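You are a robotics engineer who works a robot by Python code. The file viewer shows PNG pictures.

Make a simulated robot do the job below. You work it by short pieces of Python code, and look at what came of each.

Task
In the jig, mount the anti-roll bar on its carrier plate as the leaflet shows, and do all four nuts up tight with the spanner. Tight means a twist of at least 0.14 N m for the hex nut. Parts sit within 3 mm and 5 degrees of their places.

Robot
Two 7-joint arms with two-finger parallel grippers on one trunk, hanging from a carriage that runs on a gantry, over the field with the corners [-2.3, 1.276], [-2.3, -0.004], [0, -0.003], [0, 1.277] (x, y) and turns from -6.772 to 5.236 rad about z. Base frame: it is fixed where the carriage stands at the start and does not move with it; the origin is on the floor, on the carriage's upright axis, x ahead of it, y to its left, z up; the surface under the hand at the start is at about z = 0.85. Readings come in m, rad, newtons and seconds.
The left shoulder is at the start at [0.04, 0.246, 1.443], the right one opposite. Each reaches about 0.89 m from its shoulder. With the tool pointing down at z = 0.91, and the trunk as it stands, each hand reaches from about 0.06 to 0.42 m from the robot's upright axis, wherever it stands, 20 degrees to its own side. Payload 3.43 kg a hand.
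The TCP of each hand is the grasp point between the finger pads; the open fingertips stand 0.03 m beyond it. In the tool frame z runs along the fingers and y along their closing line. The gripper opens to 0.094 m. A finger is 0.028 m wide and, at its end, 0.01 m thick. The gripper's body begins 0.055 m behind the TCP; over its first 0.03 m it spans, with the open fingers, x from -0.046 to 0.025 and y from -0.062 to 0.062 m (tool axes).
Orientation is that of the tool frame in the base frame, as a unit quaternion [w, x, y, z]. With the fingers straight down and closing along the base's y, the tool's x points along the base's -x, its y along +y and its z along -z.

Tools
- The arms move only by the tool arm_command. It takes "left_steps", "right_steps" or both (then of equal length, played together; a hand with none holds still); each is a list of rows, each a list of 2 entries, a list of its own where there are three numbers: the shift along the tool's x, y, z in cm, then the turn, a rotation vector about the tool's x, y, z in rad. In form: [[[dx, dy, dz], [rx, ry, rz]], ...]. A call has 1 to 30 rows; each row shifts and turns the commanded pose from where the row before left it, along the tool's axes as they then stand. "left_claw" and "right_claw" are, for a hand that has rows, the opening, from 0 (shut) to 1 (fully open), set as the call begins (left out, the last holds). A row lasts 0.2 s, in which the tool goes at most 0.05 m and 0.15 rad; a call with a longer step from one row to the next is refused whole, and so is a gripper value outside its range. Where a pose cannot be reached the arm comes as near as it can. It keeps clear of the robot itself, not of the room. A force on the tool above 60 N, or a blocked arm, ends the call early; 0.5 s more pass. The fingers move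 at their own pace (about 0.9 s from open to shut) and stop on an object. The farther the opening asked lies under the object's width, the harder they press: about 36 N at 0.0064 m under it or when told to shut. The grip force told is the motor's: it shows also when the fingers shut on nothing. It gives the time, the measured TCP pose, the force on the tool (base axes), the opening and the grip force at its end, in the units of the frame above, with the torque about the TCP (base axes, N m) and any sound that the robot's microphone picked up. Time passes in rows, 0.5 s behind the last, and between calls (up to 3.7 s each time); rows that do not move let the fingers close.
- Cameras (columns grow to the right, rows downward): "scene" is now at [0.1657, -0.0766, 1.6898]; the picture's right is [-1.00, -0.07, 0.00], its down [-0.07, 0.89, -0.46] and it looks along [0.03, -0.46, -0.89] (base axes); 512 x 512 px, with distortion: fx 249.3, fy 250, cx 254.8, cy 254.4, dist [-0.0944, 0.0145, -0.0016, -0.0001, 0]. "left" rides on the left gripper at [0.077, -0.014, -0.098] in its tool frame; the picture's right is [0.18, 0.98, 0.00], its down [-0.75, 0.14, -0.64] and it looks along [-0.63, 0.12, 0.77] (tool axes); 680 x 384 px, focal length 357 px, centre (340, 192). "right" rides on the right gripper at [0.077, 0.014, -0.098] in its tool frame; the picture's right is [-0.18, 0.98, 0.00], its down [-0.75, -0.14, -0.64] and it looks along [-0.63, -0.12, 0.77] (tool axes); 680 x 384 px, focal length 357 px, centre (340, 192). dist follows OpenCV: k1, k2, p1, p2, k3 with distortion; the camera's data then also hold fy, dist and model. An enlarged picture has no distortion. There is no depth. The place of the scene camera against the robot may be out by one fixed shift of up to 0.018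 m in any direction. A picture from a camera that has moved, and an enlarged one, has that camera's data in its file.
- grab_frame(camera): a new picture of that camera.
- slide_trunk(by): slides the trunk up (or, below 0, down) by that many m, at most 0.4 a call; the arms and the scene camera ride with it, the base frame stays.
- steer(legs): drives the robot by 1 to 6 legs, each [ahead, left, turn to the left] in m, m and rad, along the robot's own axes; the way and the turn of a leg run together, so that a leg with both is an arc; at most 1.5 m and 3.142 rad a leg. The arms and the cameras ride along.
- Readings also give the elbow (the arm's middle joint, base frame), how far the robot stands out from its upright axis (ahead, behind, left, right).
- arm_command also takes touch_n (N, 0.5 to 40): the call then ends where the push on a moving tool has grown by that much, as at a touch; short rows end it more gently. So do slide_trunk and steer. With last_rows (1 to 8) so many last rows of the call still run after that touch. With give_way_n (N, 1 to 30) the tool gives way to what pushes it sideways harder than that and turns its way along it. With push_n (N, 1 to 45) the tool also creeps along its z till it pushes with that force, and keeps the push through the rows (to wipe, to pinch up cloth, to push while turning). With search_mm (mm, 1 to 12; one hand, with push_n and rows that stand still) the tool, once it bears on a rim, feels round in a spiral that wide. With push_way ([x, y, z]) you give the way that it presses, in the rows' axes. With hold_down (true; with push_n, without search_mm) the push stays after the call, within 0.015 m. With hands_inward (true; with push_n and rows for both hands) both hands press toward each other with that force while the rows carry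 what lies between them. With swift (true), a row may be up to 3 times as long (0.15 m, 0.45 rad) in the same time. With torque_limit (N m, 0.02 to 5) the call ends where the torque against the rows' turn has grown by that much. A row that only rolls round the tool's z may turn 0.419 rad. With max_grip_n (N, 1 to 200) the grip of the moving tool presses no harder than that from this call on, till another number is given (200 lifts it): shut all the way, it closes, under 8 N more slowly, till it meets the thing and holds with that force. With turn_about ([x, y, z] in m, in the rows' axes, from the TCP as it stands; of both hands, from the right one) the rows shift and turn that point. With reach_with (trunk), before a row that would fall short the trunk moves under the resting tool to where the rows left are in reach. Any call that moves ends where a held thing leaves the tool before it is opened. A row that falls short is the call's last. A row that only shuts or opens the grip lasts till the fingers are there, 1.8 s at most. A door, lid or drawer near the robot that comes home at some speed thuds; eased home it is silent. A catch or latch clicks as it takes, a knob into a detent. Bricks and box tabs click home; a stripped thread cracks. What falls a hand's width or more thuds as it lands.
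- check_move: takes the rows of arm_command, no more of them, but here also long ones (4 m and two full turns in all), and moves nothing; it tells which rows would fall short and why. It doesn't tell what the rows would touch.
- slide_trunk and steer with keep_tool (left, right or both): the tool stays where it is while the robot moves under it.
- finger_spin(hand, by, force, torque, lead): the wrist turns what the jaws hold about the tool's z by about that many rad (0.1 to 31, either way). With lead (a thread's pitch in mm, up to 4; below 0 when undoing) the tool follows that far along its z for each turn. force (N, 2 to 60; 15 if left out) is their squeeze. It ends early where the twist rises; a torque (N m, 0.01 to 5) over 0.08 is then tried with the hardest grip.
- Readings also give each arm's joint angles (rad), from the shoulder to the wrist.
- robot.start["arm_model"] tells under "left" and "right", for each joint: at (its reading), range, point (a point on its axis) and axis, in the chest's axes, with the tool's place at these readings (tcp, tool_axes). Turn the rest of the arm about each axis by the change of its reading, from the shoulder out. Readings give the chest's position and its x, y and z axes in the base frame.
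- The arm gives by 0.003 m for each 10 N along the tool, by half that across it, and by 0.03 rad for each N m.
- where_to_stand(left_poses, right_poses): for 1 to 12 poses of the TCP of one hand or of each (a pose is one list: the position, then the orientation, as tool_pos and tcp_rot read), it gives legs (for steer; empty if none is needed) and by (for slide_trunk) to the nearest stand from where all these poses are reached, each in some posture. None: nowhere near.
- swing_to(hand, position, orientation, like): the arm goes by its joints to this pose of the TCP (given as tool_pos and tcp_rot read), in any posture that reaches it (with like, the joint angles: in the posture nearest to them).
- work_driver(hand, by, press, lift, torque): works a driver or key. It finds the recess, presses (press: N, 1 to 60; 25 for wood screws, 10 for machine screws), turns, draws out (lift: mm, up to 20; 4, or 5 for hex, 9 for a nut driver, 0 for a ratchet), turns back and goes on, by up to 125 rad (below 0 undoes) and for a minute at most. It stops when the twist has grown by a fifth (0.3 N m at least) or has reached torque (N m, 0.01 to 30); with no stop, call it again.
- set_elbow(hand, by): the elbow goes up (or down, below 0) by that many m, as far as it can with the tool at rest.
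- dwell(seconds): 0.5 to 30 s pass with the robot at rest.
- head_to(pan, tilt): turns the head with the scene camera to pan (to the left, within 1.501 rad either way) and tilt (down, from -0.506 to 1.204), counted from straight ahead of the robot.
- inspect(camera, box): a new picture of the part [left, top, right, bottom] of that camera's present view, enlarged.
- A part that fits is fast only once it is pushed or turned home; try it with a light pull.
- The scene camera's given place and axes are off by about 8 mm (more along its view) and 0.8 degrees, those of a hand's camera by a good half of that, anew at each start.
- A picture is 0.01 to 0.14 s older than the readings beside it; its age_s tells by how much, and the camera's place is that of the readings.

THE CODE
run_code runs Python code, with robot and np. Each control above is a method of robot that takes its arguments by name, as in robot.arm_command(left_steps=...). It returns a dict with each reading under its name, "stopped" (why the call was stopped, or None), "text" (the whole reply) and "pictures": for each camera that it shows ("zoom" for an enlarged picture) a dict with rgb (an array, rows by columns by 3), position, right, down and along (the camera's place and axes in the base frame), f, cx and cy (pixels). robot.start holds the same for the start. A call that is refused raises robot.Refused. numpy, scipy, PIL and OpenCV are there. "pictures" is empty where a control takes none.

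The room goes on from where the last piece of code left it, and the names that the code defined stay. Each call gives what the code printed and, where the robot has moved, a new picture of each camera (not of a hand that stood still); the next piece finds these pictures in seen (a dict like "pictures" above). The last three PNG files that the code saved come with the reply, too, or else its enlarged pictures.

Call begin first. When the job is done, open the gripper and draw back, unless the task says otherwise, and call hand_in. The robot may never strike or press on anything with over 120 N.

Request:
begin()

```text
The code runs in /workdir/runs/start0.
time: 0.0
left_tool_pos: [0.4574, -0.0753, 1.0823]
left_tcp_rot: [0.0, 0.0, 1.0, 0.0]
left_ft_force: [-0.4, 1.3, 0.9]
left_moment: [-0.01, 0.03, -0.04]
left_opening: 0.0939
left_grip_force: 0.0
left_joint angles: [0.463, -0.215, -0.768, 1.487, 0.431, -2.0, 0.38]
left_elbow: [0.2086, 0.1508, 1.1596]
right_tool_pos: [0.0481, -0.6458, 1.1953]
right_tcp_rot: [0.001, 0.0, 1.0, 0.0]
right_ft_force: [-0.1, 0.4, 0.2]
right_moment: [0.0, -0.04, -0.02]
right_opening: 0.0939
right_grip_force: 0.1
right_joint angles: [2.023, 0.658, 1.517, 2.023, 1.21, 0.218, 1.983]
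right_elbow: [0.2614, -0.4787, 1.5515]
trunk travel left (down, up): [-0.596, 0.185]
robot x, y, heading: [0.0031, -0.002, -0.001]
stands out: [0.507, 0.094, 0.314, 0.709]
chest position: [0.0009, -0.0004, 1.4434]
chest axes: [[1.0, 0.0, 0.0], [0.0, 1.0, 0.0], [0.0, 0.0, 1.0]]
head pan, tilt: [-1.496, 1.093]
at 0 s; pictures: scene, right, left
```

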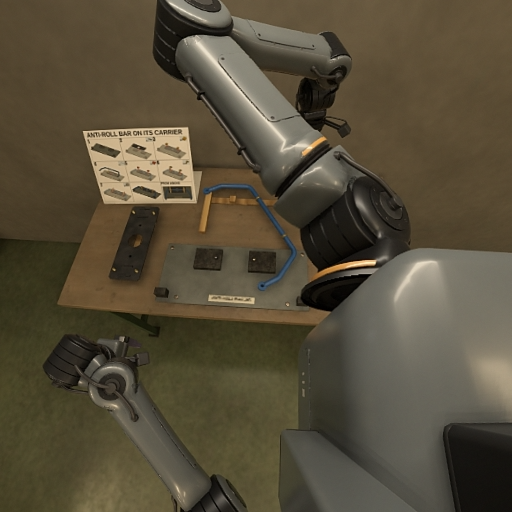

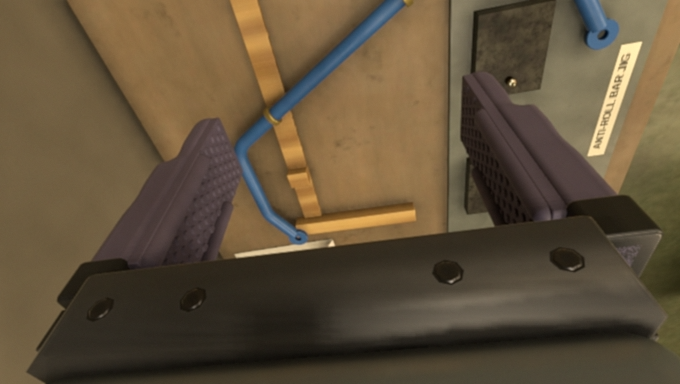

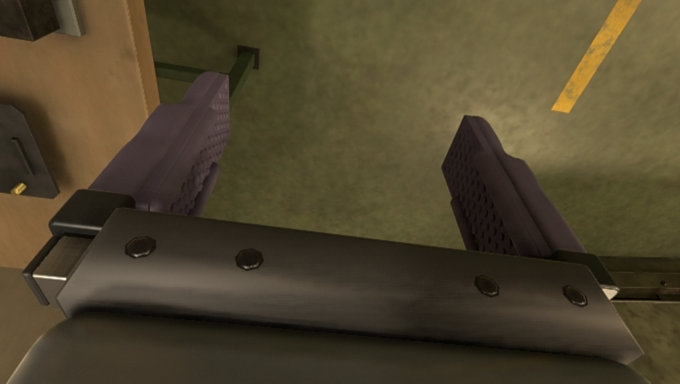

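```python
print(robot.start.keys())
print(robot.start['arm_model'])
from PIL import Image
def save(p, name):
    Image.fromarray(p['rgb']).save(name)
r = robot.inspect(camera='scene', box=[78,120,203,210]); save(r['pictures']['zoom'],'leaf.png'); print(r['text'])
r = robot.inspect(camera='scene', box=[50,160,330,330]); save(r['pictures']['zoom'],'table.png')
print({k:v for k,v in r['pictures']['zoom'].items() if k!='rgb'}, r['pictures']['zoom']['rgb'].shape)
```

```text
dict_keys(['stopped', 'text', 'time', 'left_tool_pos', 'left_tcp_rot', 'left_ft_force', 'left_moment', 'left_opening', 'left_grip_force', 'left_joint angles', 'left_elbow', 'right_tool_pos', 'right_tcp_rot', 'right_ft_force', 'right_moment', 'right_opening', 'right_grip_force', 'right_joint angles', 'right_elbow', 'trunk travel left (down, up)', 'robot x, y, heading', 'stands out', 'chest position', 'chest axes', 'head pan, tilt', 'pictures', 'arm_model'])
{'left': {'at': [0.46304, -0.21485, -0.76847, 1.48615, 0.43022, -1.99997, 0.38135], 'range': [[-1.15192, 2.96706], [-0.40143, 2.56563], [-2.56563, 2.56563], [0.03491, 2.51327], [-1.46608, 1.46608], [-2.00713, 2.00713], [-3.00197, 3.00197]], 'point': [[0.04, 0.1732, 0.0], [0.04, 0.2462, 0.0], [0.0844, 0.2245, -0.0888], [0.2059, 0.1527, -0.2819], [0.3911, -0.0488, -0.2033], [0.4571, -0.0752, -0.1708], [0.4571, -0.0752, -0.2258]], 'axis': [[0.0, -1.0, 0.0], [0.8947, 0.0, 0.4466], [-0.4364, 0.2133, 0.8741], [-0.6904, -0.7024, -0.1733], [-0.386, 0.1551, 0.9093], [-0.3723, -0.9281, 0.0003], [0.0002, 0.0002, 1.0]], 'slides': [False, False, False, False, False, False, False], 'tcp': [0.457, -0.0753, -0.3608], 'tool_axes': [[-1.0, 0.0001, 0.0002], [0.0001, 1.0, -0.0002], [-0.0002, -0.0002, -1.0]]}, 'right': {'at': [2.02214, 0.65764, 1.51582, 2.02301, 1.20899, 0.21764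, 1.98217], 'range': [[-1.15192, 2.96706], [-0.40143, 2.56563], [-2.56563, 2.56563], [0.03491, 2.51327], [-1.46608, 1.46608], [-2.00713, 2.00713], [-3.00197, 3.00197]], 'point': [[0.04, -0.1732, 0.0], [0.04, -0.2462, 0.0], [0.1124, -0.3083, 0.0351], [0.2634, -0.478, 0.1102], [0.0416, -0.6316, 0.0191], [0.0483, -0.647, -0.0573], [0.0483, -0.647, -0.1123]], 'axis': [[0.0, -1.0, 0.0], [0.4361, 0.0, -0.8999], [0.7122, -0.6112, 0.3452], [0.4053, -0.0434, -0.9132], [0.3902, -0.8951, 0.2158], [0.9167, 0.3997, 0.0002], [0.0001, 0.0002, -1.0]], 'slides': [False, False, False, False, False, False, False], 'tcp': [0.0483, -0.647, -0.2473], 'tool_axes': [[-1.0, 0.0003, -0.0001], [0.0003, 1.0, 0.0002], [0.0001, 0.0002, -1.0]]}}
3.70 times; it has an f, cx and cy of its own
{'position': array([ 0.1657, -0.0766,  1.6898]), 'right': array([-0.9972, -0.0743,  0.    ]), 'down': array([-0.0659,  0.885 , -0.4609]), 'along': array([ 0.0342, -0.4596, -0.8875]), 'f': 427.9, 'cx': 380.1, 'cy': 272.8, 'age_s': 0.025} (512, 512, 3)
at 0 s; pictures: leaf.png, table.png
```

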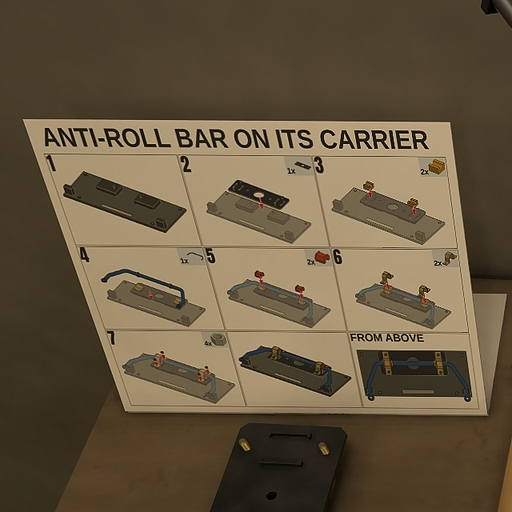

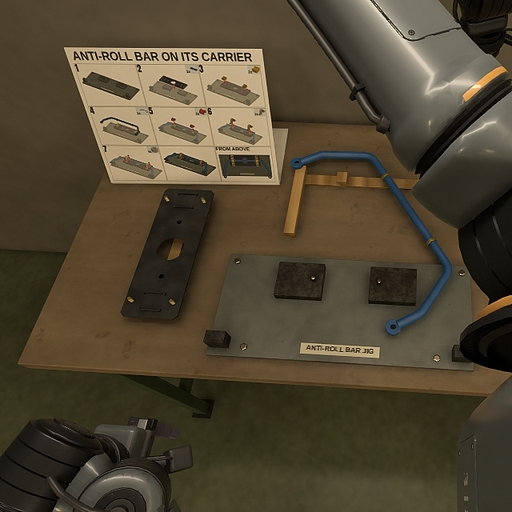

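```python
for i,b in enumerate([[86,134,146,184],[135,134,195,184],[100,160,200,206]]):
    r = robot.inspect(camera='scene', box=b); save(r['pictures']['zoom'],f'leaf{i}.png'); print(r['text'])
```

```text
7.46 times; it has an f, cx and cy of its own
7.92 times; it has an f, cx and cy of its own
4.76 times; it has an f, cx and cy of its own
at 0 s; pictures: leaf0.png, leaf1.png, leaf2.png
```

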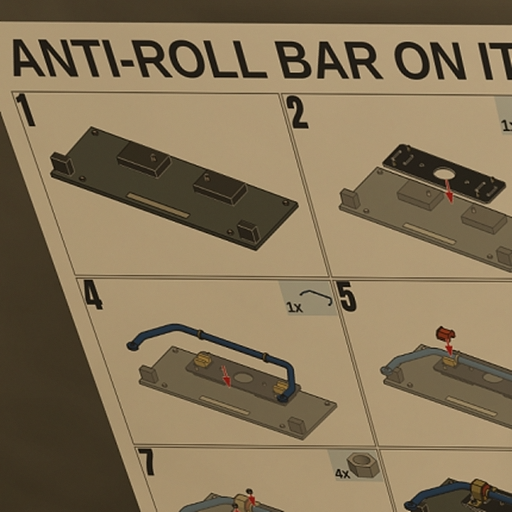

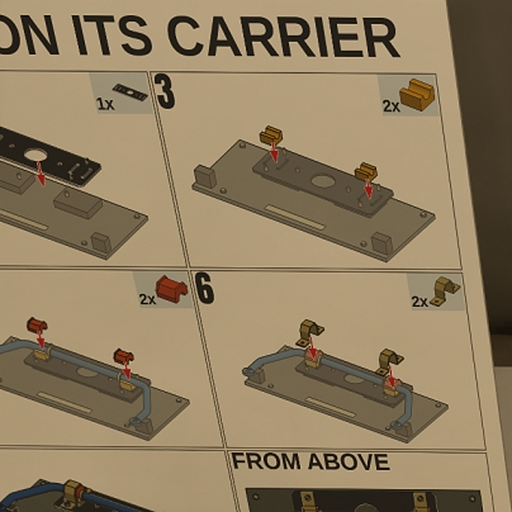

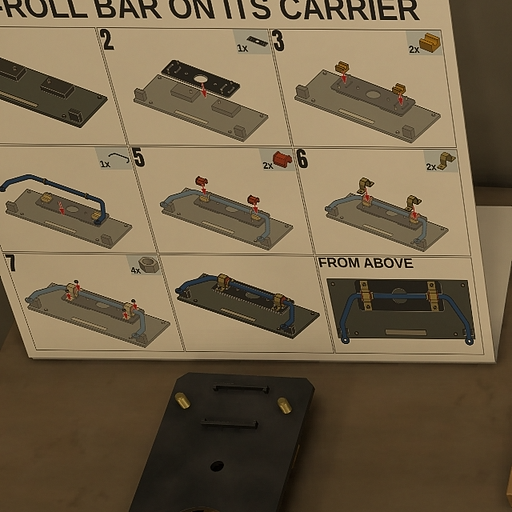

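```python
ims=[]
for pan,tilt in [(-1.5,0.5),(0,0.7),(1.5,0.7)]:
    r=robot.head_to(pan=pan,tilt=tilt)
    p=robot.grab_frame(camera='scene')['pictures']['scene']
    ims.append(p['rgb']); print({k:v for k,v in p.items() if k!='rgb'})
Image.fromarray(np.hstack(ims)).save('room.png')
print(r['text'])
```

```text
{'position': array([ 0.1683, -0.1157,  1.7487]), 'right': array([-0.9974, -0.0718,  0.    ]), 'down': array([-0.0343,  0.4772, -0.8781]), 'along': array([ 0.063 , -0.8759, -0.4784]), 'f': 249.3, 'cx': 254.8, 'cy': 254.4, 'fy': 250.0, 'dist': array([-0.0944,  0.0145, -0.0016, -0.0001,  0.    ]), 'model': 'radial', 'age_s': 0.053}
{'position': array([0.2667, 0.    , 1.7262]), 'right': array([-2.e-04, -1.e+00,  0.e+00]), 'down': array([-6.442e-01,  1.000e-04, -7.649e-01]), 'along': array([ 7.649e-01, -1.000e-04, -6.442e-01]), 'f': 249.3, 'cx': 254.8, 'cy': 254.4, 'fy': 250.0, 'dist': array([-0.0944,  0.0145, -0.0016, -0.0001,  0.    ]), 'model': 'radial', 'age_s': 0.045}
{'position': array([0.1677, 0.1065, 1.7262]), 'right': array([ 0.9973, -0.0728,  0.    ]), 'down': array([-0.0469, -0.6425, -0.7649]), 'along': array([ 0.0557,  0.7629, -0.6442]), 'f': 249.3, 'cx': 254.8, 'cy': 254.4, 'fy': 250.0, 'dist': array([-0.0944,  0.0145, -0.0016, -0.0001,  0.    ]), 'model': 'radial', 'age_s': 0.038}
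time: 5.4
left_tool_pos: [0.4574, -0.0753, 1.0823]
left_tcp_rot: [0.0, 0.0, 1.0, 0.0]
left_ft_force: [-1.4, -0.6, 0.5]
left_moment: [0.0, -0.01, -0.01]
left_opening: 0.0939
left_grip_force: 0.1
left_joint angles: [0.463, -0.215, -0.768, 1.487, 0.431, -2.0, 0.38]
left_elbow: [0.2086, 0.1508, 1.1596]
right_tool_pos: [0.0481, -0.6458, 1.1953]
right_tcp_rot: [0.001, 0.0, 1.0, 0.0]
right_ft_force: [0.2, 0.1, -0.2]
right_moment: [-0.01, -0.02, 0.01]
right_opening: 0.0939
right_grip_force: 0.0
right_joint angles: [2.023, 0.658, 1.517, 2.023, 1.21, 0.218, 1.983]
right_elbow: [0.2614, -0.4787, 1.5515]
trunk travel left (down, up): [-0.596, 0.185]
robot x, y, heading: [0.0031, -0.002, -0.001]
stands out: [0.507, 0.094, 0.314, 0.709]
chest position: [0.0009, -0.0004, 1.4434]
chest axes: [[1.0, 0.0, 0.0], [0.0, 1.0, 0.0], [0.0, 0.0, 1.0]]
head pan, tilt: [1.497, 0.7]
at 5 s; pictures: scene, room.png
```

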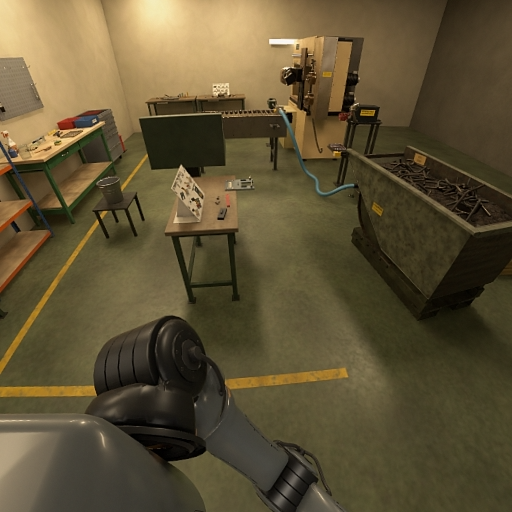

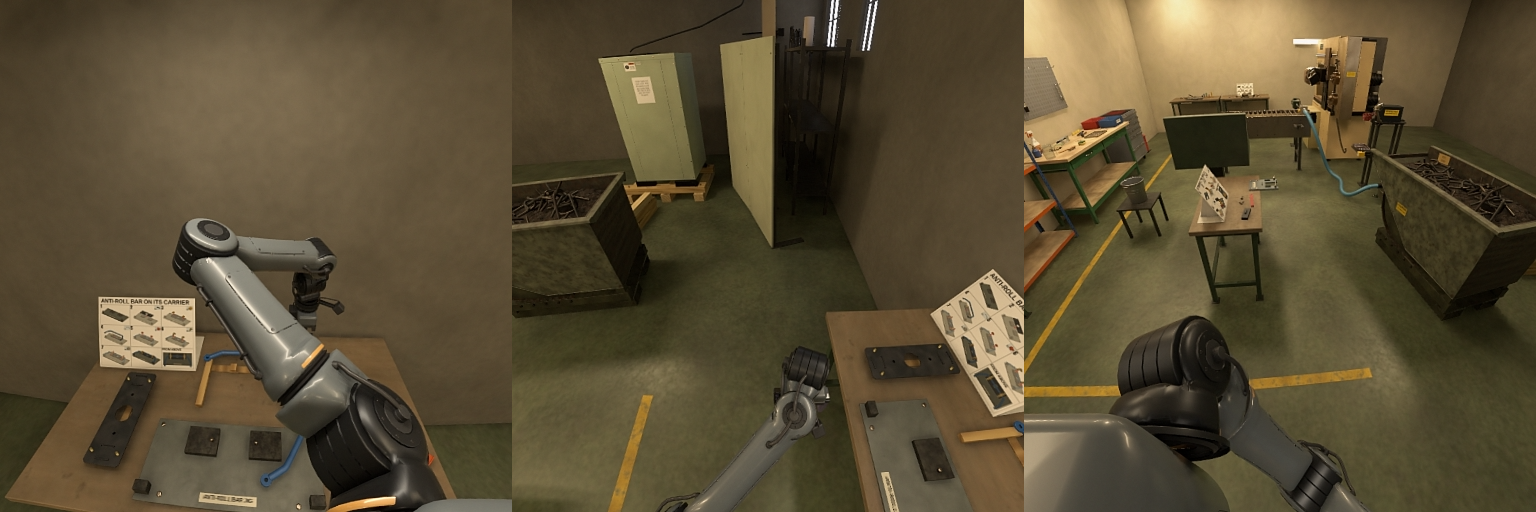

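```python
robot.head_to(pan=-1.2,tilt=0.9)
r=robot.steer(legs=[[0,0,-0.7]])
print(r['text'])
```

```text
time: 10.3
left_tool_pos: [0.3035, -0.3506, 1.0814]
left_tcp_rot: [0.0, 0.34, 0.941, 0.002]
left_ft_force: [0.4, 0.4, 0.0]
left_moment: [0.01, -0.03, 0.0]
left_opening: 0.0939
left_grip_force: 0.1
left_joint angles: [0.464, -0.215, -0.77, 1.485, 0.429, -2.0, 0.382]
left_elbow: [0.2552, -0.0138, 1.1609]
right_tool_pos: [-0.3758, -0.5276, 1.1967]
right_tcp_rot: [0.001, 0.34, 0.941, -0.001]
right_ft_force: [-0.6, -0.4, -0.1]
right_moment: [0.03, -0.03, -0.02]
right_opening: 0.0939
right_grip_force: 0.2
right_joint angles: [2.023, 0.66, 1.515, 2.023, 1.21, 0.218, 1.981]
right_elbow: [-0.1052, -0.5388, 1.5559]
trunk travel left (down, up): [-0.596, 0.185]
robot x, y, heading: [-0.0014, 0.0023, -0.696]
stands out: [0.507, 0.094, 0.314, 0.709]
chest position: [0.0005, -0.0005, 1.4434]
chest axes: [[0.7695, -0.6387, -0.0003], [0.6387, 0.7695, -0.0003], [0.0004, 0.0001, 1.0]]
head pan, tilt: [-1.203, 0.901]
at 10 s; pictures: scene, right, left
```

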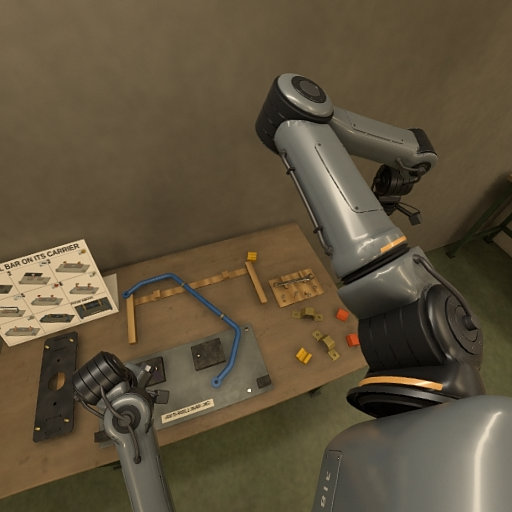

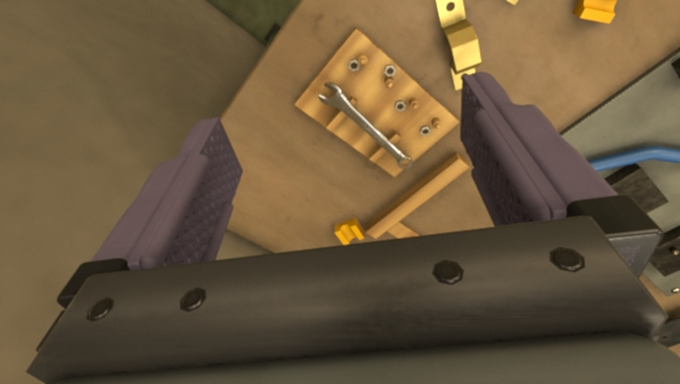

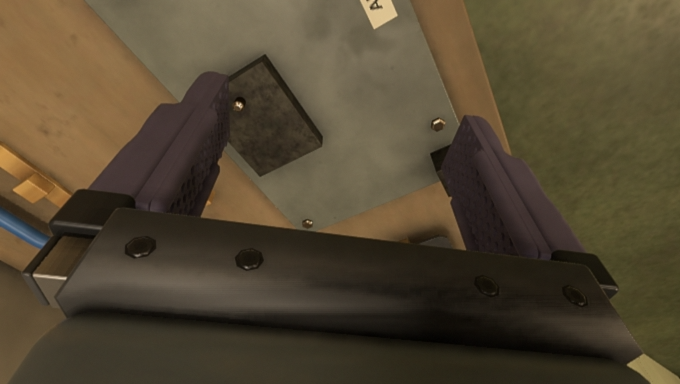

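```python
P={}
P['a']=seen['scene']; P['a_r']=seen['right']; P['a_l']=seen['left']
r = robot.inspect(camera='scene', box=[235,245,365,375]); save(r['pictures']['zoom'],'z0.png'); P['a1']=r['pictures']['zoom']
r = robot.inspect(camera='scene', box=[110,250,280,420]); save(r['pictures']['zoom'],'z1.png'); P['a2']=r['pictures']['zoom']
r = robot.inspect(camera='right', box=[280,20,480,200]); save(r['pictures']['zoom'],'z2.png'); P['a3']=r['pictures']['zoom']
```

```text
at 10 s; pictures: z0.png, z1.png, z2.png
```

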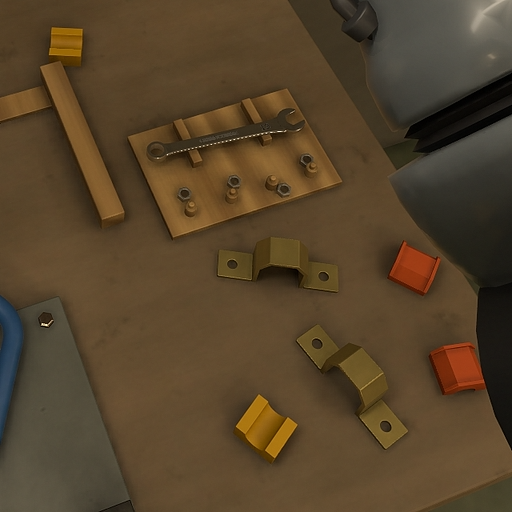

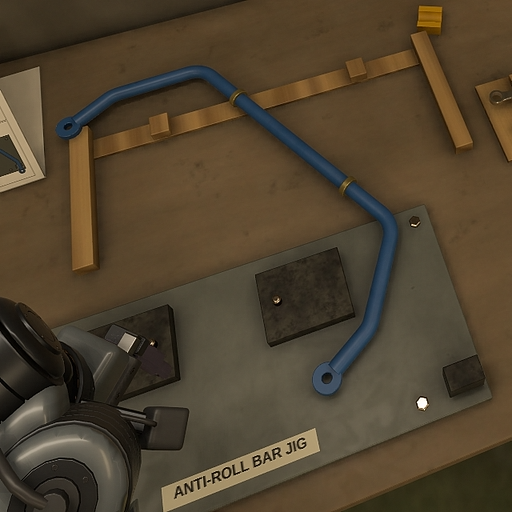

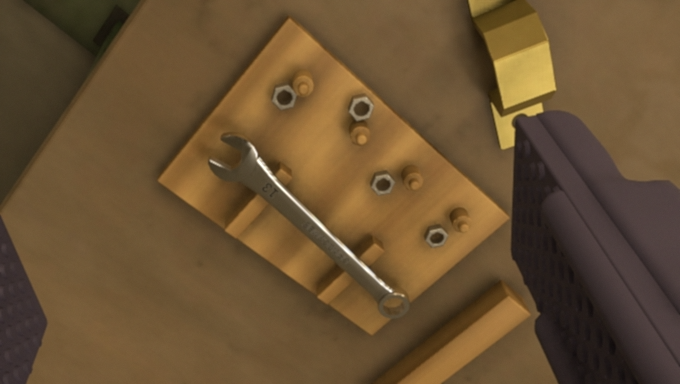

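```python
src = r'''
import numpy as np, cv2, time
from PIL import Image, ImageDraw
from scipy.spatial.transform import Rotation as Rot
np.set_printoptions(precision=4, suppress=True, linewidth=160)
def q2R(q): return Rot.from_quat([q[1],q[2],q[3],q[0]]).as_matrix()
def R2q(R):
    q=Rot.from_matrix(R).as_quat(); return [float(q[3]),float(q[0]),float(q[1]),float(q[2])]
def rv(v): return Rot.from_rotvec(v).as_matrix()
def Rz(a): return rv([0,0,a])
def Rdown(yaw):
    # yaw: base direction of the tool's x (towards the hand camera)
    x=np.array([np.cos(yaw),np.sin(yaw),0]); z=np.array([0,0,-1.]); return np.c_[x,np.cross(z,x),z]
def camR(p): return np.c_[p['right'],p['down'],p['along']]
def ray(p,uv):
    uv=np.array(uv,float)
    if 'dist' in p and p.get('dist') is not None:
        K=np.array([[p['f'],0,p['cx']],[0,p.get('fy',p['f']),p['cy']],[0,0,1]])
        x,y=cv2.undistortPoints(uv.reshape(1,1,2),K,np.array(p['dist'],float)).ravel()
    else: x,y=(uv[0]-p['cx'])/p['f'],(uv[1]-p['cy'])/p['f']
    d=camR(p)@np.array([x,y,1.]); return np.array(p['position'],float),d/np.linalg.norm(d)
def onz(p,uv,z):
    o,d=ray(p,uv); return o+d*(z-o[2])/d[2]
def proj(p,X):
    X=np.atleast_2d(np.array(X,float)); c=(X-np.array(p['position']))@camR(p)
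    if 'dist' in p and p.get('dist') is not None:
        K=np.array([[p['f'],0,p['cx']],[0,p.get('fy',p['f']),p['cy']],[0,0,1]])
        return cv2.projectPoints(c,np.zeros(3),np.zeros(3),K,np.array(p['dist'],float))[0].reshape(-1,2)
    return np.c_[p['cx']+p['f']*c[:,0]/c[:,2],p['cy']+p['f']*c[:,1]/c[:,2]]
def tri(obs):
    A=np.zeros((3,3));b=np.zeros(3)
    rs=[ray(p,uv) for p,uv in obs]
    for o,d in rs:
        M=np.eye(3)-np.outer(d,d);A+=M;b+=M@o
    X=np.linalg.solve(A,b)
    return X,[float(np.linalg.norm(np.cross(X-o,d))) for o,d in rs]
def save(p,name):
    Image.fromarray(p['rgb'] if isinstance(p,dict) else p).save(name)
'''
open('h1.py','w').write(src); exec(src)
robot.head_to(pan=0,tilt=1.2)
r=robot.steer(legs=[[0,0,-0.875]])
print(r['text'])
print(tri([(P['a'],(217,382)),(robot.start['pictures']['scene'],(263,286))]))
```

```text
time: 14.8
left_tool_pos: [-0.0723, -0.4571, 1.0824]
left_tcp_rot: [0.0, 0.704, 0.71, 0.0]
left_ft_force: [-0.2, 0.0, 0.1]
left_moment: [0.01, 0.02, -0.01]
left_opening: 0.0939
left_grip_force: 0.0
left_joint angles: [0.463, -0.215, -0.77, 1.485, 0.429, -2.0, 0.382]
left_elbow: [0.1554, -0.2004, 1.1604]
right_tool_pos: [-0.6463, -0.053, 1.1965]
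right_tcp_rot: [0.0, 0.705, 0.709, -0.001]
right_ft_force: [-0.1, -0.8, 0.2]
right_moment: [0.02, -0.01, 0.03]
right_opening: 0.0939
right_grip_force: 0.0
right_joint angles: [2.023, 0.658, 1.515, 2.023, 1.21, 0.218, 1.983]
right_elbow: [-0.4775, -0.2672, 1.5543]
trunk travel left (down, up): [-0.596, 0.185]
robot x, y, heading: [0.0032, -0.001, -1.564]
stands out: [0.507, 0.094, 0.315, 0.709]
chest position: [0.001, -0.0005, 1.4434]
chest axes: [[0.0074, -1.0, 0.0001], [1.0, 0.0074, 0.0001], [-0.0001, 0.0001, 1.0]]
head pan, tilt: [0.002, 1.199]
(array([ 0.1571, -0.3802,  0.8649]), [0.002900800284982945, 0.002900800284982909])
at 15 s; pictures: scene, right, left
```

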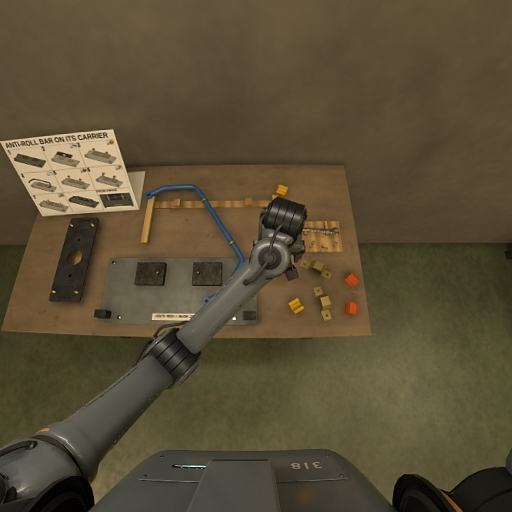

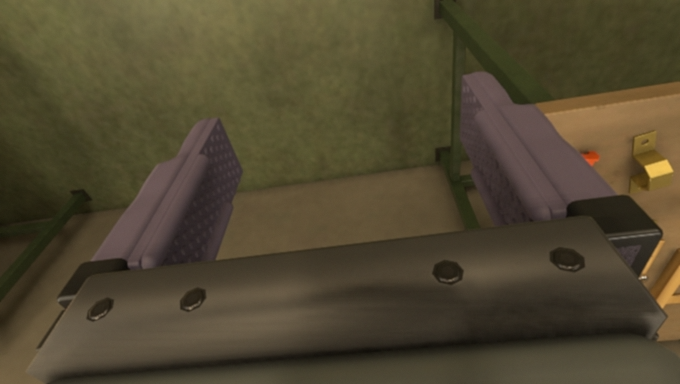

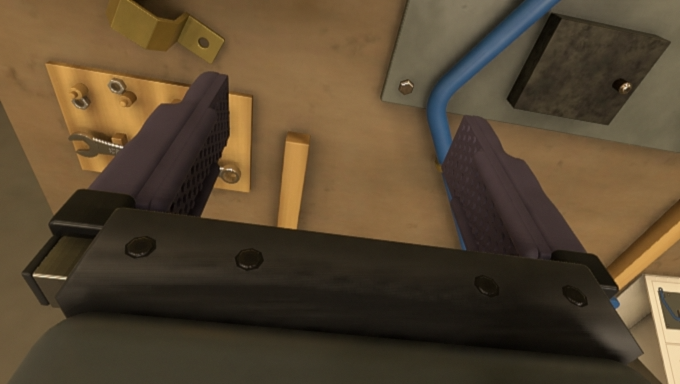

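```python
P['b']=seen['scene']; P['b_l']=seen['left']; p=P['b']
print({k:v for k,v in p.items() if k!='rgb'})
for n,uv,z in [('tableFL',(2,331),.85),('tableFR',(371,335),.85),('tableBR',(344,165),.85),('plate c',(77,259),.855),('plate e1',(86,218),.855),('plate e2',(66,302),.855),
   ('jig FL',(97,323),.86),('jig FR',(257,323),.86),('jigBL',(111,258),.86),('pinL',(160,271),.88),('pinR',(198,271),.88),('eye1',(208,300),.87),('eye2',(148,196),.87),
   ('yb1',(296,305),.86),('yb2',(282,190),.86),('r1',(351,280),.86),('r2',(352,308),.86),('c1',(317,268),.86),('c2',(323,303),.86),('sp',(320,231),.87),('leaf BL',(39,216),.85),('leaf BR',(139,209),.85)]:
    print(n,onz(p,uv,z))
r = robot.inspect(camera='scene', box=[30,190,150,310]); save(r['pictures']['zoom'],'z0.png'); P['b1']=r['pictures']['zoom']
r = robot.inspect(camera='scene', box=[85,170,265,350]); save(r['pictures']['zoom'],'z1.png'); P['b2']=r['pictures']['zoom']
r = robot.inspect(camera='scene', box=[0,120,140,220]); save(r['pictures']['zoom'],'z2.png'); P['b3']=r['pictures']['zoom']
```

```text
{'position': array([ 0.0018, -0.2264,  1.6821]), 'right': array([-1.    , -0.0088, -0.0001]), 'down': array([-0.0082,  0.9318, -0.363 ]), 'along': array([ 0.0033, -0.363 , -0.9318]), 'f': 249.3, 'cx': 254.8, 'cy': 254.4, 'fy': 250.0, 'dist': array([-0.0944,  0.0145, -0.0016, -0.0001,  0.    ]), 'model': 'radial', 'age_s': 0.047}
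tableFL [ 0.8938 -0.2515  0.85  ]
tableFR [-0.3782 -0.271   0.85  ]
tableBR [-0.3731 -0.9625  0.85  ]
plate c [ 0.6646 -0.5237  0.855 ]
plate e1 [ 0.6749 -0.6962  0.855 ]
plate e2 [ 0.6648 -0.3632  0.855 ]
jig FL [ 0.5289 -0.2964  0.86  ]
jig FR [-0.0045 -0.3102  0.86  ]
jigBL [ 0.527  -0.5275  0.86  ]
pinL [ 0.3277 -0.4752  0.88  ]
pinR [ 0.1963 -0.477   0.88  ]
eye1 [ 0.157 -0.381  0.87 ]
eye2 [ 0.4276 -0.7849  0.87  ]
yb1 [-0.1329 -0.3689  0.86  ]
yb2 [-0.1007 -0.8206  0.86  ]
r1 [-0.3285 -0.4547  0.86  ]
r2 [-0.3203 -0.3584  0.86  ]
c1 [-0.2126 -0.4977  0.86  ]
c2 [-0.2236 -0.3756  0.86  ]
sp [-0.2328 -0.6363  0.87  ]
leaf BL [ 0.8964 -0.7107  0.85  ]
leaf BR [ 0.464  -0.7381  0.85  ]
at 15 s; pictures: z0.png, z1.png, z2.png
```

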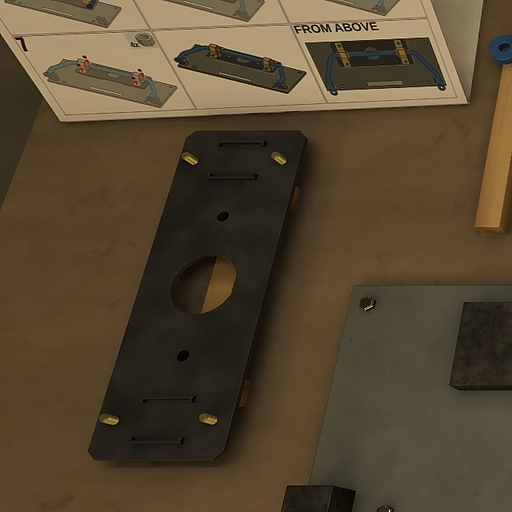

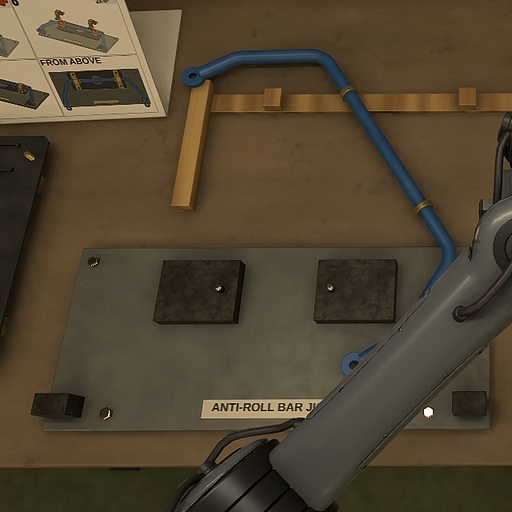

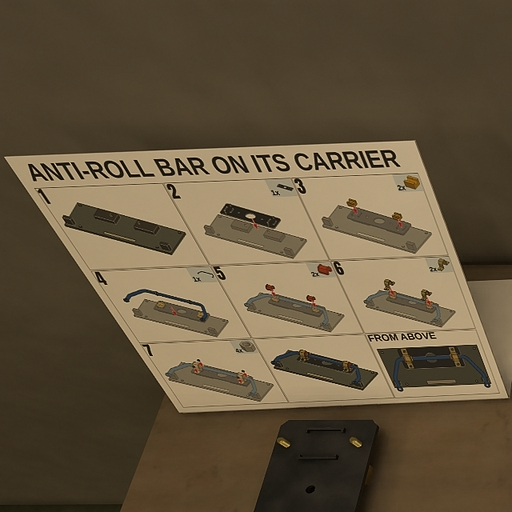

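```python
src = r'''
from scipy.optimize import least_squares
AM=robot.start['arm_model']
S={}
def upd(r):
    for k,v in r.items():
        if k not in('pictures',): S[k]=v
    return r
def pose(h): return np.array(S[h+'_tool_pos'],float), q2R(S[h+'_tcp_rot'])
def chest(): return np.array(S['chest position'],float), np.array(S['chest axes'],float)
def fk_chest(h,q,allp=False):
    m=AM[h]; R=np.eye(3); t=np.zeros(3); pts=[]
    for i in range(7):
        a=np.array(m['axis'][i]); a=a/np.linalg.norm(a); p=np.array(m['point'][i])
        pts.append(R@p+t)
        Ri=rv(a*(q[i]-m['at'][i])); ti=p-Ri@p
        t=R@ti+t; R=R@Ri
    T=np.array(m['tool_axes']).T
    out=(R@np.array(m['tcp'])+t, R@T)
    return out+(np.array(pts),) if allp else out
def chestRT(x=None,y=None,hd=None,z=None):
    c=S['chest position']; b=S['robot x, y, heading']
    return np.array([c[0] if x is None else x, c[1] if y is None else y, c[2] if z is None else z]), Rz(b[2] if hd is None else hd)
def fk(h,q,ch=None):
    c,Rc=ch or chestRT(); p,R,pts=fk_chest(h,q,True); return Rc@p+c,Rc@R,pts@Rc.T+c
def ik(h,p,R,q0,ch=None,w=0.002):
    ch=ch or chestRT(); lo,hi=np.array(AM[h]['range']).T; q0=np.clip(q0,lo+1e-3,hi-1e-3)
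    mid=(lo+hi)/2; half=(hi-lo)/2
    def f(q):
        a,B,_=fk(h,q,ch); return np.r_[a-p,0.3*Rot.from_matrix(R.T@B).as_rotvec(),w*((q-mid)/half)**3]
    s=least_squares(f,q0,bounds=(lo,hi)); e=f(s.x)
    return s.x,np.linalg.norm(e[:3]),np.linalg.norm(e[3:6])/0.3,np.min(np.minimum(s.x-lo,hi-s.x))
def iks(h,p,R,ch=None,n=12,seed=0):
    lo,hi=np.array(AM[h]['range']).T; rng=np.random.default_rng(seed); out=[]
    for i in range(n):
        q,e,er,mg=ik(h,np.array(p,float),R,lo+(hi-lo)*rng.uniform(.15,.85,7),ch)
        if e<1e-3 and er<.01 and not any(np.abs(q-o[0]).max()<.2 for o in out): out.append((q,mg,fk(h,q,ch)[2][3]))
    return sorted(out,key=lambda o:-o[1])
def rows_between(p0,R0,p1,R1,step=0.03,rstep=0.12,n=None):
    w=Rot.from_matrix(R0.T@R1).as_rotvec(); d=np.array(p1)-p0
    if n is None: n=max(1,int(np.ceil(max(np.linalg.norm(d)/step,np.linalg.norm(w)/rstep)-1e-9)))
    rows=[];R=R0.copy()
    for i in range(n):
        rows.append([(R.T@d/n*100).tolist(),(w/n).tolist()]); R=R@rv(w/n)
    return rows
Z=[[0,0,0],[0,0,0]]
def brief(h):
    p,R=pose(h)
    return f"{h}: p={p} yaw={np.degrees(np.arctan2(R[1,0],R[0,0])):.1f} z={R[:,2]} F={S[h+'_ft_force']} M={S[h+'_moment']} open={S[h+'_opening']} grip={S[h+'_grip_force']} q={S[h+'_joint angles']} stopped={S.get('stopped')}"
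def extra(r):
    keys=('time','left_','right_','trunk travel','robot x','stands out','chest ','head pan')
    return ' | '.join(l for l in r['text'].split('\n') if l.strip() and not l.startswith(keys))
def cmd(h,rows,claw=None,quiet=False,**kw):
    a={h+'_steps':rows}
    if claw is not None: a[h+'_claw']=float(claw)
    r=upd(robot.arm_command(**a,**kw)); e=extra(r)
    if e: print('   note:',e)
    if not quiet: print(brief(h))
    return r
def goto(h,p,R=None,step=0.03,rstep=0.12,claw=None,check=True,quiet=False,**kw):
    p0,R0=pose(h); R=R0 if R is None else R
    rows=rows_between(p0,R0,np.array(p,float),R,step,rstep)
    for i in range(0,len(rows),30):
        if check:
            c=robot.check_move(**{h+'_steps':rows[i:i+30]})
            if not okmove(c): raise RuntimeError('check_move: '+c['text'])
        r=cmd(h,rows[i:i+30],claw,quiet=True,**kw)
        if r['stopped']: break
    if not quiet: print(brief(h))
    return r
def snap(cam): 
    p=robot.grab_frame(camera=cam)['pictures'][cam]
    if cam!='scene': p['tool']=pose(cam); p['hand']=cam
    return p
def zoom(cam,box):
    p=robot.inspect(camera=cam,box=[int(b) for b in box])['pictures']['zoom']
    if cam!='scene': p['tool']=pose(cam); p['hand']=cam
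    return p
'''
open('h2.py','w').write(src); exec(src)
upd(robot.dwell(seconds=0.5))
for h in('left','right'):
    a,B,pts=fk(h,S[h+'_joint angles']); print(a,pose(h)[0],Rot.from_matrix(pose(h)[1].T@B).as_rotvec(),pts[3],S[h+'_elbow'])
c=robot.check_move(left_steps=[[[0,0,-2],[0,0,0]]]); print(c)
c=robot.check_move(left_steps=[[[-40,0,-2],[0,0,0]]]); print(c)
for z in(1.44,1.3,1.2):
  ch=chestRT(z=z)
  for h,p,yaw in [('left',(0.66,-0.52,0.87),np.pi/2),('left',(0.26,-0.476,0.89),np.pi),('left',(0.26,-0.476,0.89),0),('right',(0.15,-0.476,0.91),np.pi/2),('right',(0.37,-0.476,0.91),np.pi/2),('right',(-0.1,-0.82,0.86),np.pi/2)]:
    print(z,h,p,yaw); 
    for o in iks(h,p,Rdown(yaw),ch,n=6): print('    ',o[0].round(2),round(o[1],2),o[2].round(2))
```

```text
[-0.0715 -0.458   1.0829] [-0.0727 -0.4569  1.0824] [ 0.0014 -0.0001  0.0022] [ 0.1549 -0.2053  1.1615] [0.1554, -0.2004, 1.1604]
[-0.6454 -0.0537  1.1957] [-0.6465 -0.0527  1.1965] [-0.0033 -0.0039 -0.0003] [-0.4755 -0.2669  1.5537] [-0.4775, -0.2672, 1.5543]
{'stopped': None, 'text': "left hand would fall short: row 1 (row 1: the arm would meet the robot's body; short by 0.017 m and 0.0 rad; another posture of the arm reaches the last pose; with reach_with the robot looks for a place from which the rows are in reach)", 'left hand would fall short': "row 1 (row 1: the arm would meet the robot's body; short by 0.017 m and 0.0 rad; another posture of the arm reaches the last pose; with reach_with the robot looks for a place from which the rows are in reach)", 'pictures': {}}
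{'stopped': None, 'text': "left hand would fall short: row 1 (row 1: the arm would meet the robot's body; short by 0.369 m and 0.0 rad; no clear posture reaches the last pose from here; with reach_with the robot looks for a place from which the rows are in reach)", 'left hand would fall short': "row 1 (row 1: the arm would meet the robot's body; short by 0.369 m and 0.0 rad; no clear posture reaches the last pose from here; with reach_with the robot looks for a place from which the rows are in reach)", 'pictures': {}}
1.44 left (0.66, -0.52, 0.87) 1.5707963267948966
1.44 left (0.26, -0.476, 0.89) 3.141592653589793
     [ 0.15 -0.01 -0.05  1.42  0.42 -1.58  1.2 ] 0.4 [ 0.24 -0.12  1.11]
     [ 1.47 -0.4   2.47  1.4   0.63  0.05 -1.07] 0.0 [ 0.13 -0.35  1.38]
1.44 left (0.26, -0.476, 0.89) 0
     [ 0.18  0.03  0.13  1.39 -0.7  -1.57 -1.01] 0.43 [ 0.26 -0.13  1.11]
     [ 1.09  0.63 -1.72  1.31 -1.05 -0.26  0.63] 0.42 [ 0.42 -0.29  1.3 ]
1.44 right (0.15, -0.476, 0.91) 1.5707963267948966
     [ 0.66 -0.4  -0.65  0.6  -0.52 -1.31  1.26] 0.01 [-0.1  -0.25  1.21]
1.44 right (0.37, -0.476, 0.91) 1.5707963267948966
1.44 right (-0.1, -0.82, 0.86) 1.5707963267948966
1.3 left (0.66, -0.52, 0.87) 1.5707963267948966
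     [ 1.36  0.71 -2.49  0.37 -0.81  0.84  1.66] 0.08 [ 0.46 -0.3   1.22]
1.3 left (0.26, -0.476, 0.89) 3.141592653589793
     [ 0.19  0.11 -0.13  1.77  0.34 -1.97  1.35] 0.04 [ 0.28 -0.13  0.97]
1.3 left (0.26, -0.476, 0.89) 0
     [ 1.54  0.73 -2.    1.68 -1.13 -0.07  0.93] 0.33 [ 0.45 -0.31  1.28]
     [ 0.18  0.07 -0.08  1.77  0.23 -1.96 -1.73] 0.04 [ 0.27 -0.13  0.97]
1.3 right (0.15, -0.476, 0.91) 1.5707963267948966
     [ 0.53 -0.4  -0.71  1.15  0.31 -1.81  0.5 ] 0.0 [-0.09 -0.21  1.05]
1.3 right (0.37, -0.476, 0.91) 1.5707963267948966
1.3 right (-0.1, -0.82, 0.86) 1.5707963267948966
1.2 left (0.66, -0.52, 0.87) 1.5707963267948966
     [ 1.61  0.81 -2.32  0.51 -1.19  0.63  1.37] 0.25 [ 0.48 -0.29  1.19]
     [ 1.59  0.6   2.26  0.48  1.21  0.62 -2.77] 0.23 [ 0.46 -0.3   1.19]
     [1.82 0.57 2.57 0.86 0.66 0.82 2.97] 0.0 [ 0.45 -0.31  1.24]
1.2 left (0.26, -0.476, 0.89) 3.141592653589793
     [-1.08  2.53  0.7   1.86 -0.92  0.23 -2.  ] 0.04 [ 0.43 -0.3   1.32]
1.2 left (0.26, -0.476, 0.89) 0
     [ 1.86  0.74 -2.12  1.83 -1.18  0.12  1.04] 0.29 [ 0.46 -0.3   1.26]
     [-1.08  2.52  0.71  1.86 -0.93  0.23  1.14] 0.04 [ 0.43 -0.3   1.31]
1.2 right (0.15, -0.476, 0.91) 1.5707963267948966
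     [ 1.96 -0.4  -2.26  1.2  -0.86  0.62 -3.  ] 0.0 [-0.09 -0.33  1.3 ]
1.2 right (0.37, -0.476, 0.91) 1.5707963267948966
1.2 right (-0.1, -0.82, 0.86) 1.5707963267948966
at 15 s; pictures: scene
```

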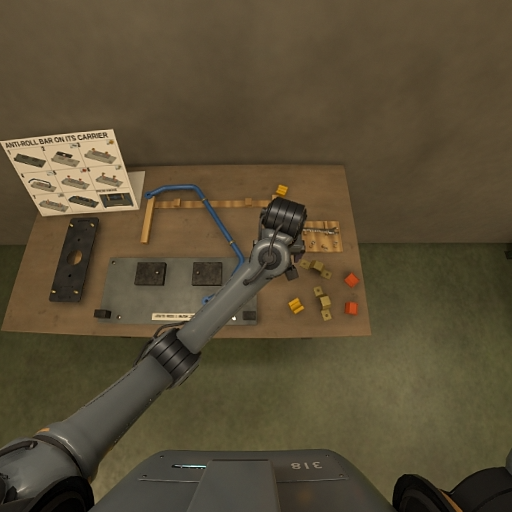

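```python
def okmove(c): return 'fall short' not in c['text'] or 'no row' in c['text']
print(robot.check_move(right_steps=[[[0,0,-2],[0,0,0]]])['text'])
tp=np.array([0.28,-0.40,1.10])
for yaw in (0,45,90,135,180,-90):
    q,e,er,mg=ik('left',tp,Rdown(np.radians(yaw)),np.array([1.54,0.73,-2.0,1.68,-1.13,-0.07,0.93])); print(yaw,q.round(2),round(e,4),round(er,3),round(mg,2),fk('left',q)[2][3])
```

```text
every row is in reach
0 [ 1.77  0.93 -2.08  2.07 -1.2  -0.06  1.09] 0.0 0.0 0.26 [ 0.5044 -0.2596  1.4718]
45 [ 1.76  0.93 -2.08  2.07 -1.21 -0.06  1.87] 0.0 0.0 0.26 [ 0.5048 -0.2593  1.4707]
90 [ 1.73  0.94 -2.04  2.06 -1.23 -0.07  2.65] 0.0 0.0 0.24 [ 0.5063 -0.2581  1.4655]
135 [ 1.02  1.07 -1.18  1.92 -1.47 -0.21  3.  ] 0.041 0.162 0.0 [ 0.5316 -0.203   1.3545]
180 [ 1.78  0.93 -2.1   2.07 -1.2  -0.06 -2.05] 0.0 0.0 0.27 [ 0.504  -0.2599  1.4736]
-90 [ 1.77  0.93 -2.08  2.07 -1.2  -0.06 -0.48] 0.0 0.0 0.26 [ 0.5045 -0.2596  1.4718]
at 15 s; pictures: scene
```

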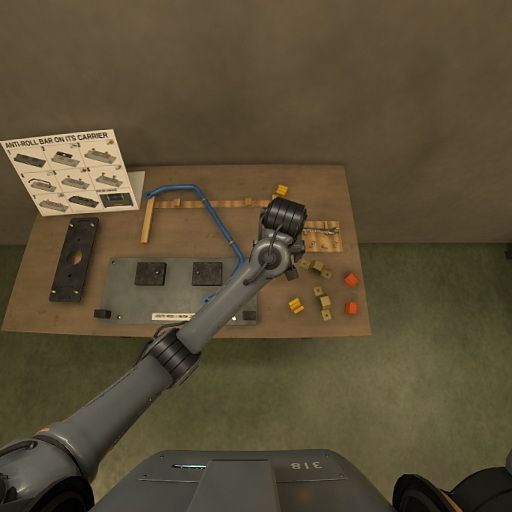

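```python
def okmove(c): return 'every row is in reach' in c['text']
r=upd(robot.swing_to(hand='left',position=tp.tolist(),orientation=R2q(Rdown(np.pi/2)),like=[1.73,0.94,-2.04,2.06,-1.23,-0.07,2.65]))
print(extra(r)); print(brief('left'))
```

```text
left: p=[ 0.2809 -0.4009  1.0997] yaw=90.2 z=[-0.0042 -0.0042 -1.    ] F=[0.4, 0.3, -0.4] M=[0.0, -0.01, -0.02] open=0.0939 grip=0.1 q=[1.78, 0.942, -2.084, 2.077, -1.204, -0.058, 2.658] stopped=None
at 19 s; pictures: scene, left
```

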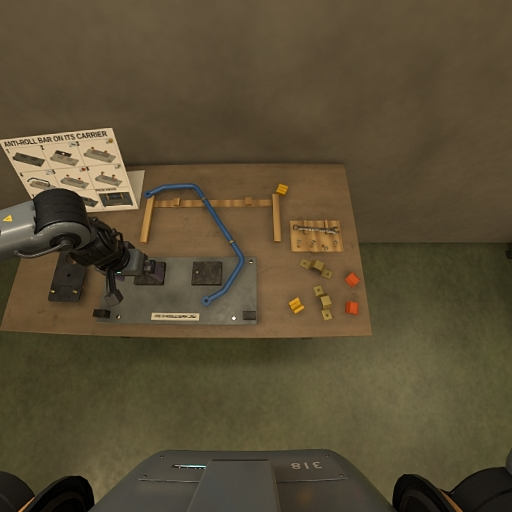

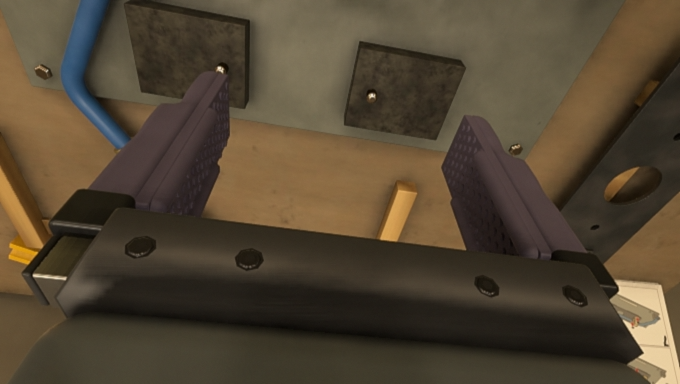

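```python
P['c']=seen['scene']
P['c1']=zoom('scene',[265,175,375,335]); P['c2']=zoom('scene',[130,170,290,330])
r=upd(robot.slide_trunk(by=-0.12,keep_tool='left')); print(extra(r),brief('left'),S['chest position'])
CAL=[]
C=np.array([0.26,-0.44,0.87])
def view(h,C,yaw,ht,back=None,tilt=0,**kw):
    yaw=np.radians(yaw); xd=np.array([np.cos(yaw),np.sin(yaw),0])
    back=0.45*ht-0.03 if back is None else back
    return goto(h,np.array(C)+back*xd+[0,0,ht],Rdown(yaw),step=0.04,rstep=0.14,**kw)
for yaw,ht in [(90,0.22),(90,0.13),(45,0.18),(0,0.22),(-45,0.15),(-90,0.22),(-135,0.16),(-180,0.22)]:
    view('left',C,yaw,ht); upd(robot.dwell(seconds=0.5)); CAL.append(snap('left'))
def sheet(ps,name,cols=2,scale=1):
    ims=[p['rgb'] if isinstance(p,dict) else p for p in ps]
    while len(ims)%cols: ims.append(np.zeros_like(ims[0]))
    im=np.vstack([np.hstack(ims[i:i+cols]) for i in range(0,len(ims),cols)])
    if scale!=1: im=cv2.resize(im,None,fx=scale,fy=scale,interpolation=cv2.INTER_CUBIC if scale>1 else cv2.INTER_AREA)
    save(im,name)
sheet(CAL,'cal.png'); save(P['c1'],'z0.png'); save(P['c2'],'z1.png')
```

```text
left: p=[ 0.2805 -0.401   1.1002] yaw=90.2 z=[-0.0014 -0.0042 -1.    ] F=[-0.5, 0.6, 0.3] M=[0.03, 0.01, -0.02] open=0.0939 grip=0.0 q=[2.018, 0.981, -1.962, 2.162, -1.419, 0.19, 2.714] stopped=None [0.0004, -0.0008, 1.3222]
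   note: left joints allow a turn about the tool's z of: [5.76, -0.175]
left: p=[ 0.2607 -0.369   1.0907] yaw=90.0 z=[ 0.      0.0028 -1.    ] F=[-0.6, -2.0, -0.2] M=[0.0, 0.01, 0.01] open=0.0939 grip=0.1 q=[2.107, 0.942, -2.075, 2.281, -1.326, 0.197, 2.848] stopped=None
   note: left joints allow a turn about the tool's z of: [5.76, -0.175]
left: p=[ 0.2575 -0.4133  1.001 ] yaw=90.0 z=[ 0.0085  0.0028 -1.    ] F=[-0.6, 0.0, -0.1] M=[0.0, 0.02, 0.01] open=0.0939 grip=0.0 q=[1.874, 0.833, -2.152, 2.054, -1.175, 0.019, 2.731] stopped=None
   note: left joints allow a turn about the tool's z of: [4.887, -1.047]
left: p=[ 0.2984 -0.403   1.049 ] yaw=44.8 z=[-0.0078  0.0033 -1.    ] F=[-0.5, 0.8, 0.1] M=[-0.03, -0.01, 0.02] open=0.0939 grip=0.0 q=[2.093, 0.962, -2.238, 2.133, -1.223, 0.133, 1.871] stopped=None
   note: left joints allow a turn about the tool's z of: [4.014, -2.094]
left: p=[ 0.3277 -0.4398  1.0893] yaw=-0.1 z=[ 0.006 -0.004 -1.   ] F=[0.4, 0.2, 0.5] M=[-0.04, -0.03, -0.01] open=0.0939 grip=0.0 q=[2.183, 0.944, -2.26, 1.991, -1.274, 0.237, 0.953] stopped=None
   note: left joints allow a turn about the tool's z of: [3.316, -2.793]
left: p=[ 0.2866 -0.4693  1.0169] yaw=-45.3 z=[-0.0003  0.0045 -1.    ] F=[0.8, 0.6, -0.1] M=[0.01, 0.0, 0.01] open=0.0939 grip=0.1 q=[1.944, 0.796, -2.21, 1.857, -1.152, 0.15, 0.213] stopped=None
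   note: left joints allow a turn about the tool's z of: [2.443, -3.491]
left: p=[ 0.2612 -0.5076  1.0924] yaw=-89.8 z=[ 0.0014 -0.0042 -1.    ] F=[0.4, 1.3, 0.5] M=[0.0, -0.01, -0.03] open=0.0939 grip=0.0 q=[2.1, 0.66, -2.225, 1.756, -1.19, 0.344, -0.548] stopped=None
   note: left joints allow a turn about the tool's z of: [1.92, -4.189]
left: p=[ 0.2303 -0.4701  1.03  ] yaw=-135.0 z=[-0.0003 -0.0045 -1.    ] F=[0.6, -0.3, 0.2] M=[0.01, 0.0, -0.01] open=0.0939 grip=0.0 q=[1.974, 0.661, -2.201, 1.885, -1.122, 0.183, -1.197] stopped=None
   note: left joints allow a turn about the tool's z of: [1.222, -4.887]
left: p=[ 0.1905 -0.439   1.091 ] yaw=179.8 z=[ 0.  0. -1.] F=[-0.3, 0.1, 0.1] M=[-0.05, -0.01, 0.0] open=0.0939 grip=0.1 q=[2.128, 0.607, -2.173, 2.021, -1.143, 0.295, -1.813] stopped=None
at 36 s; pictures: scene, right, left, cal.png, z0.png, z1.png
```

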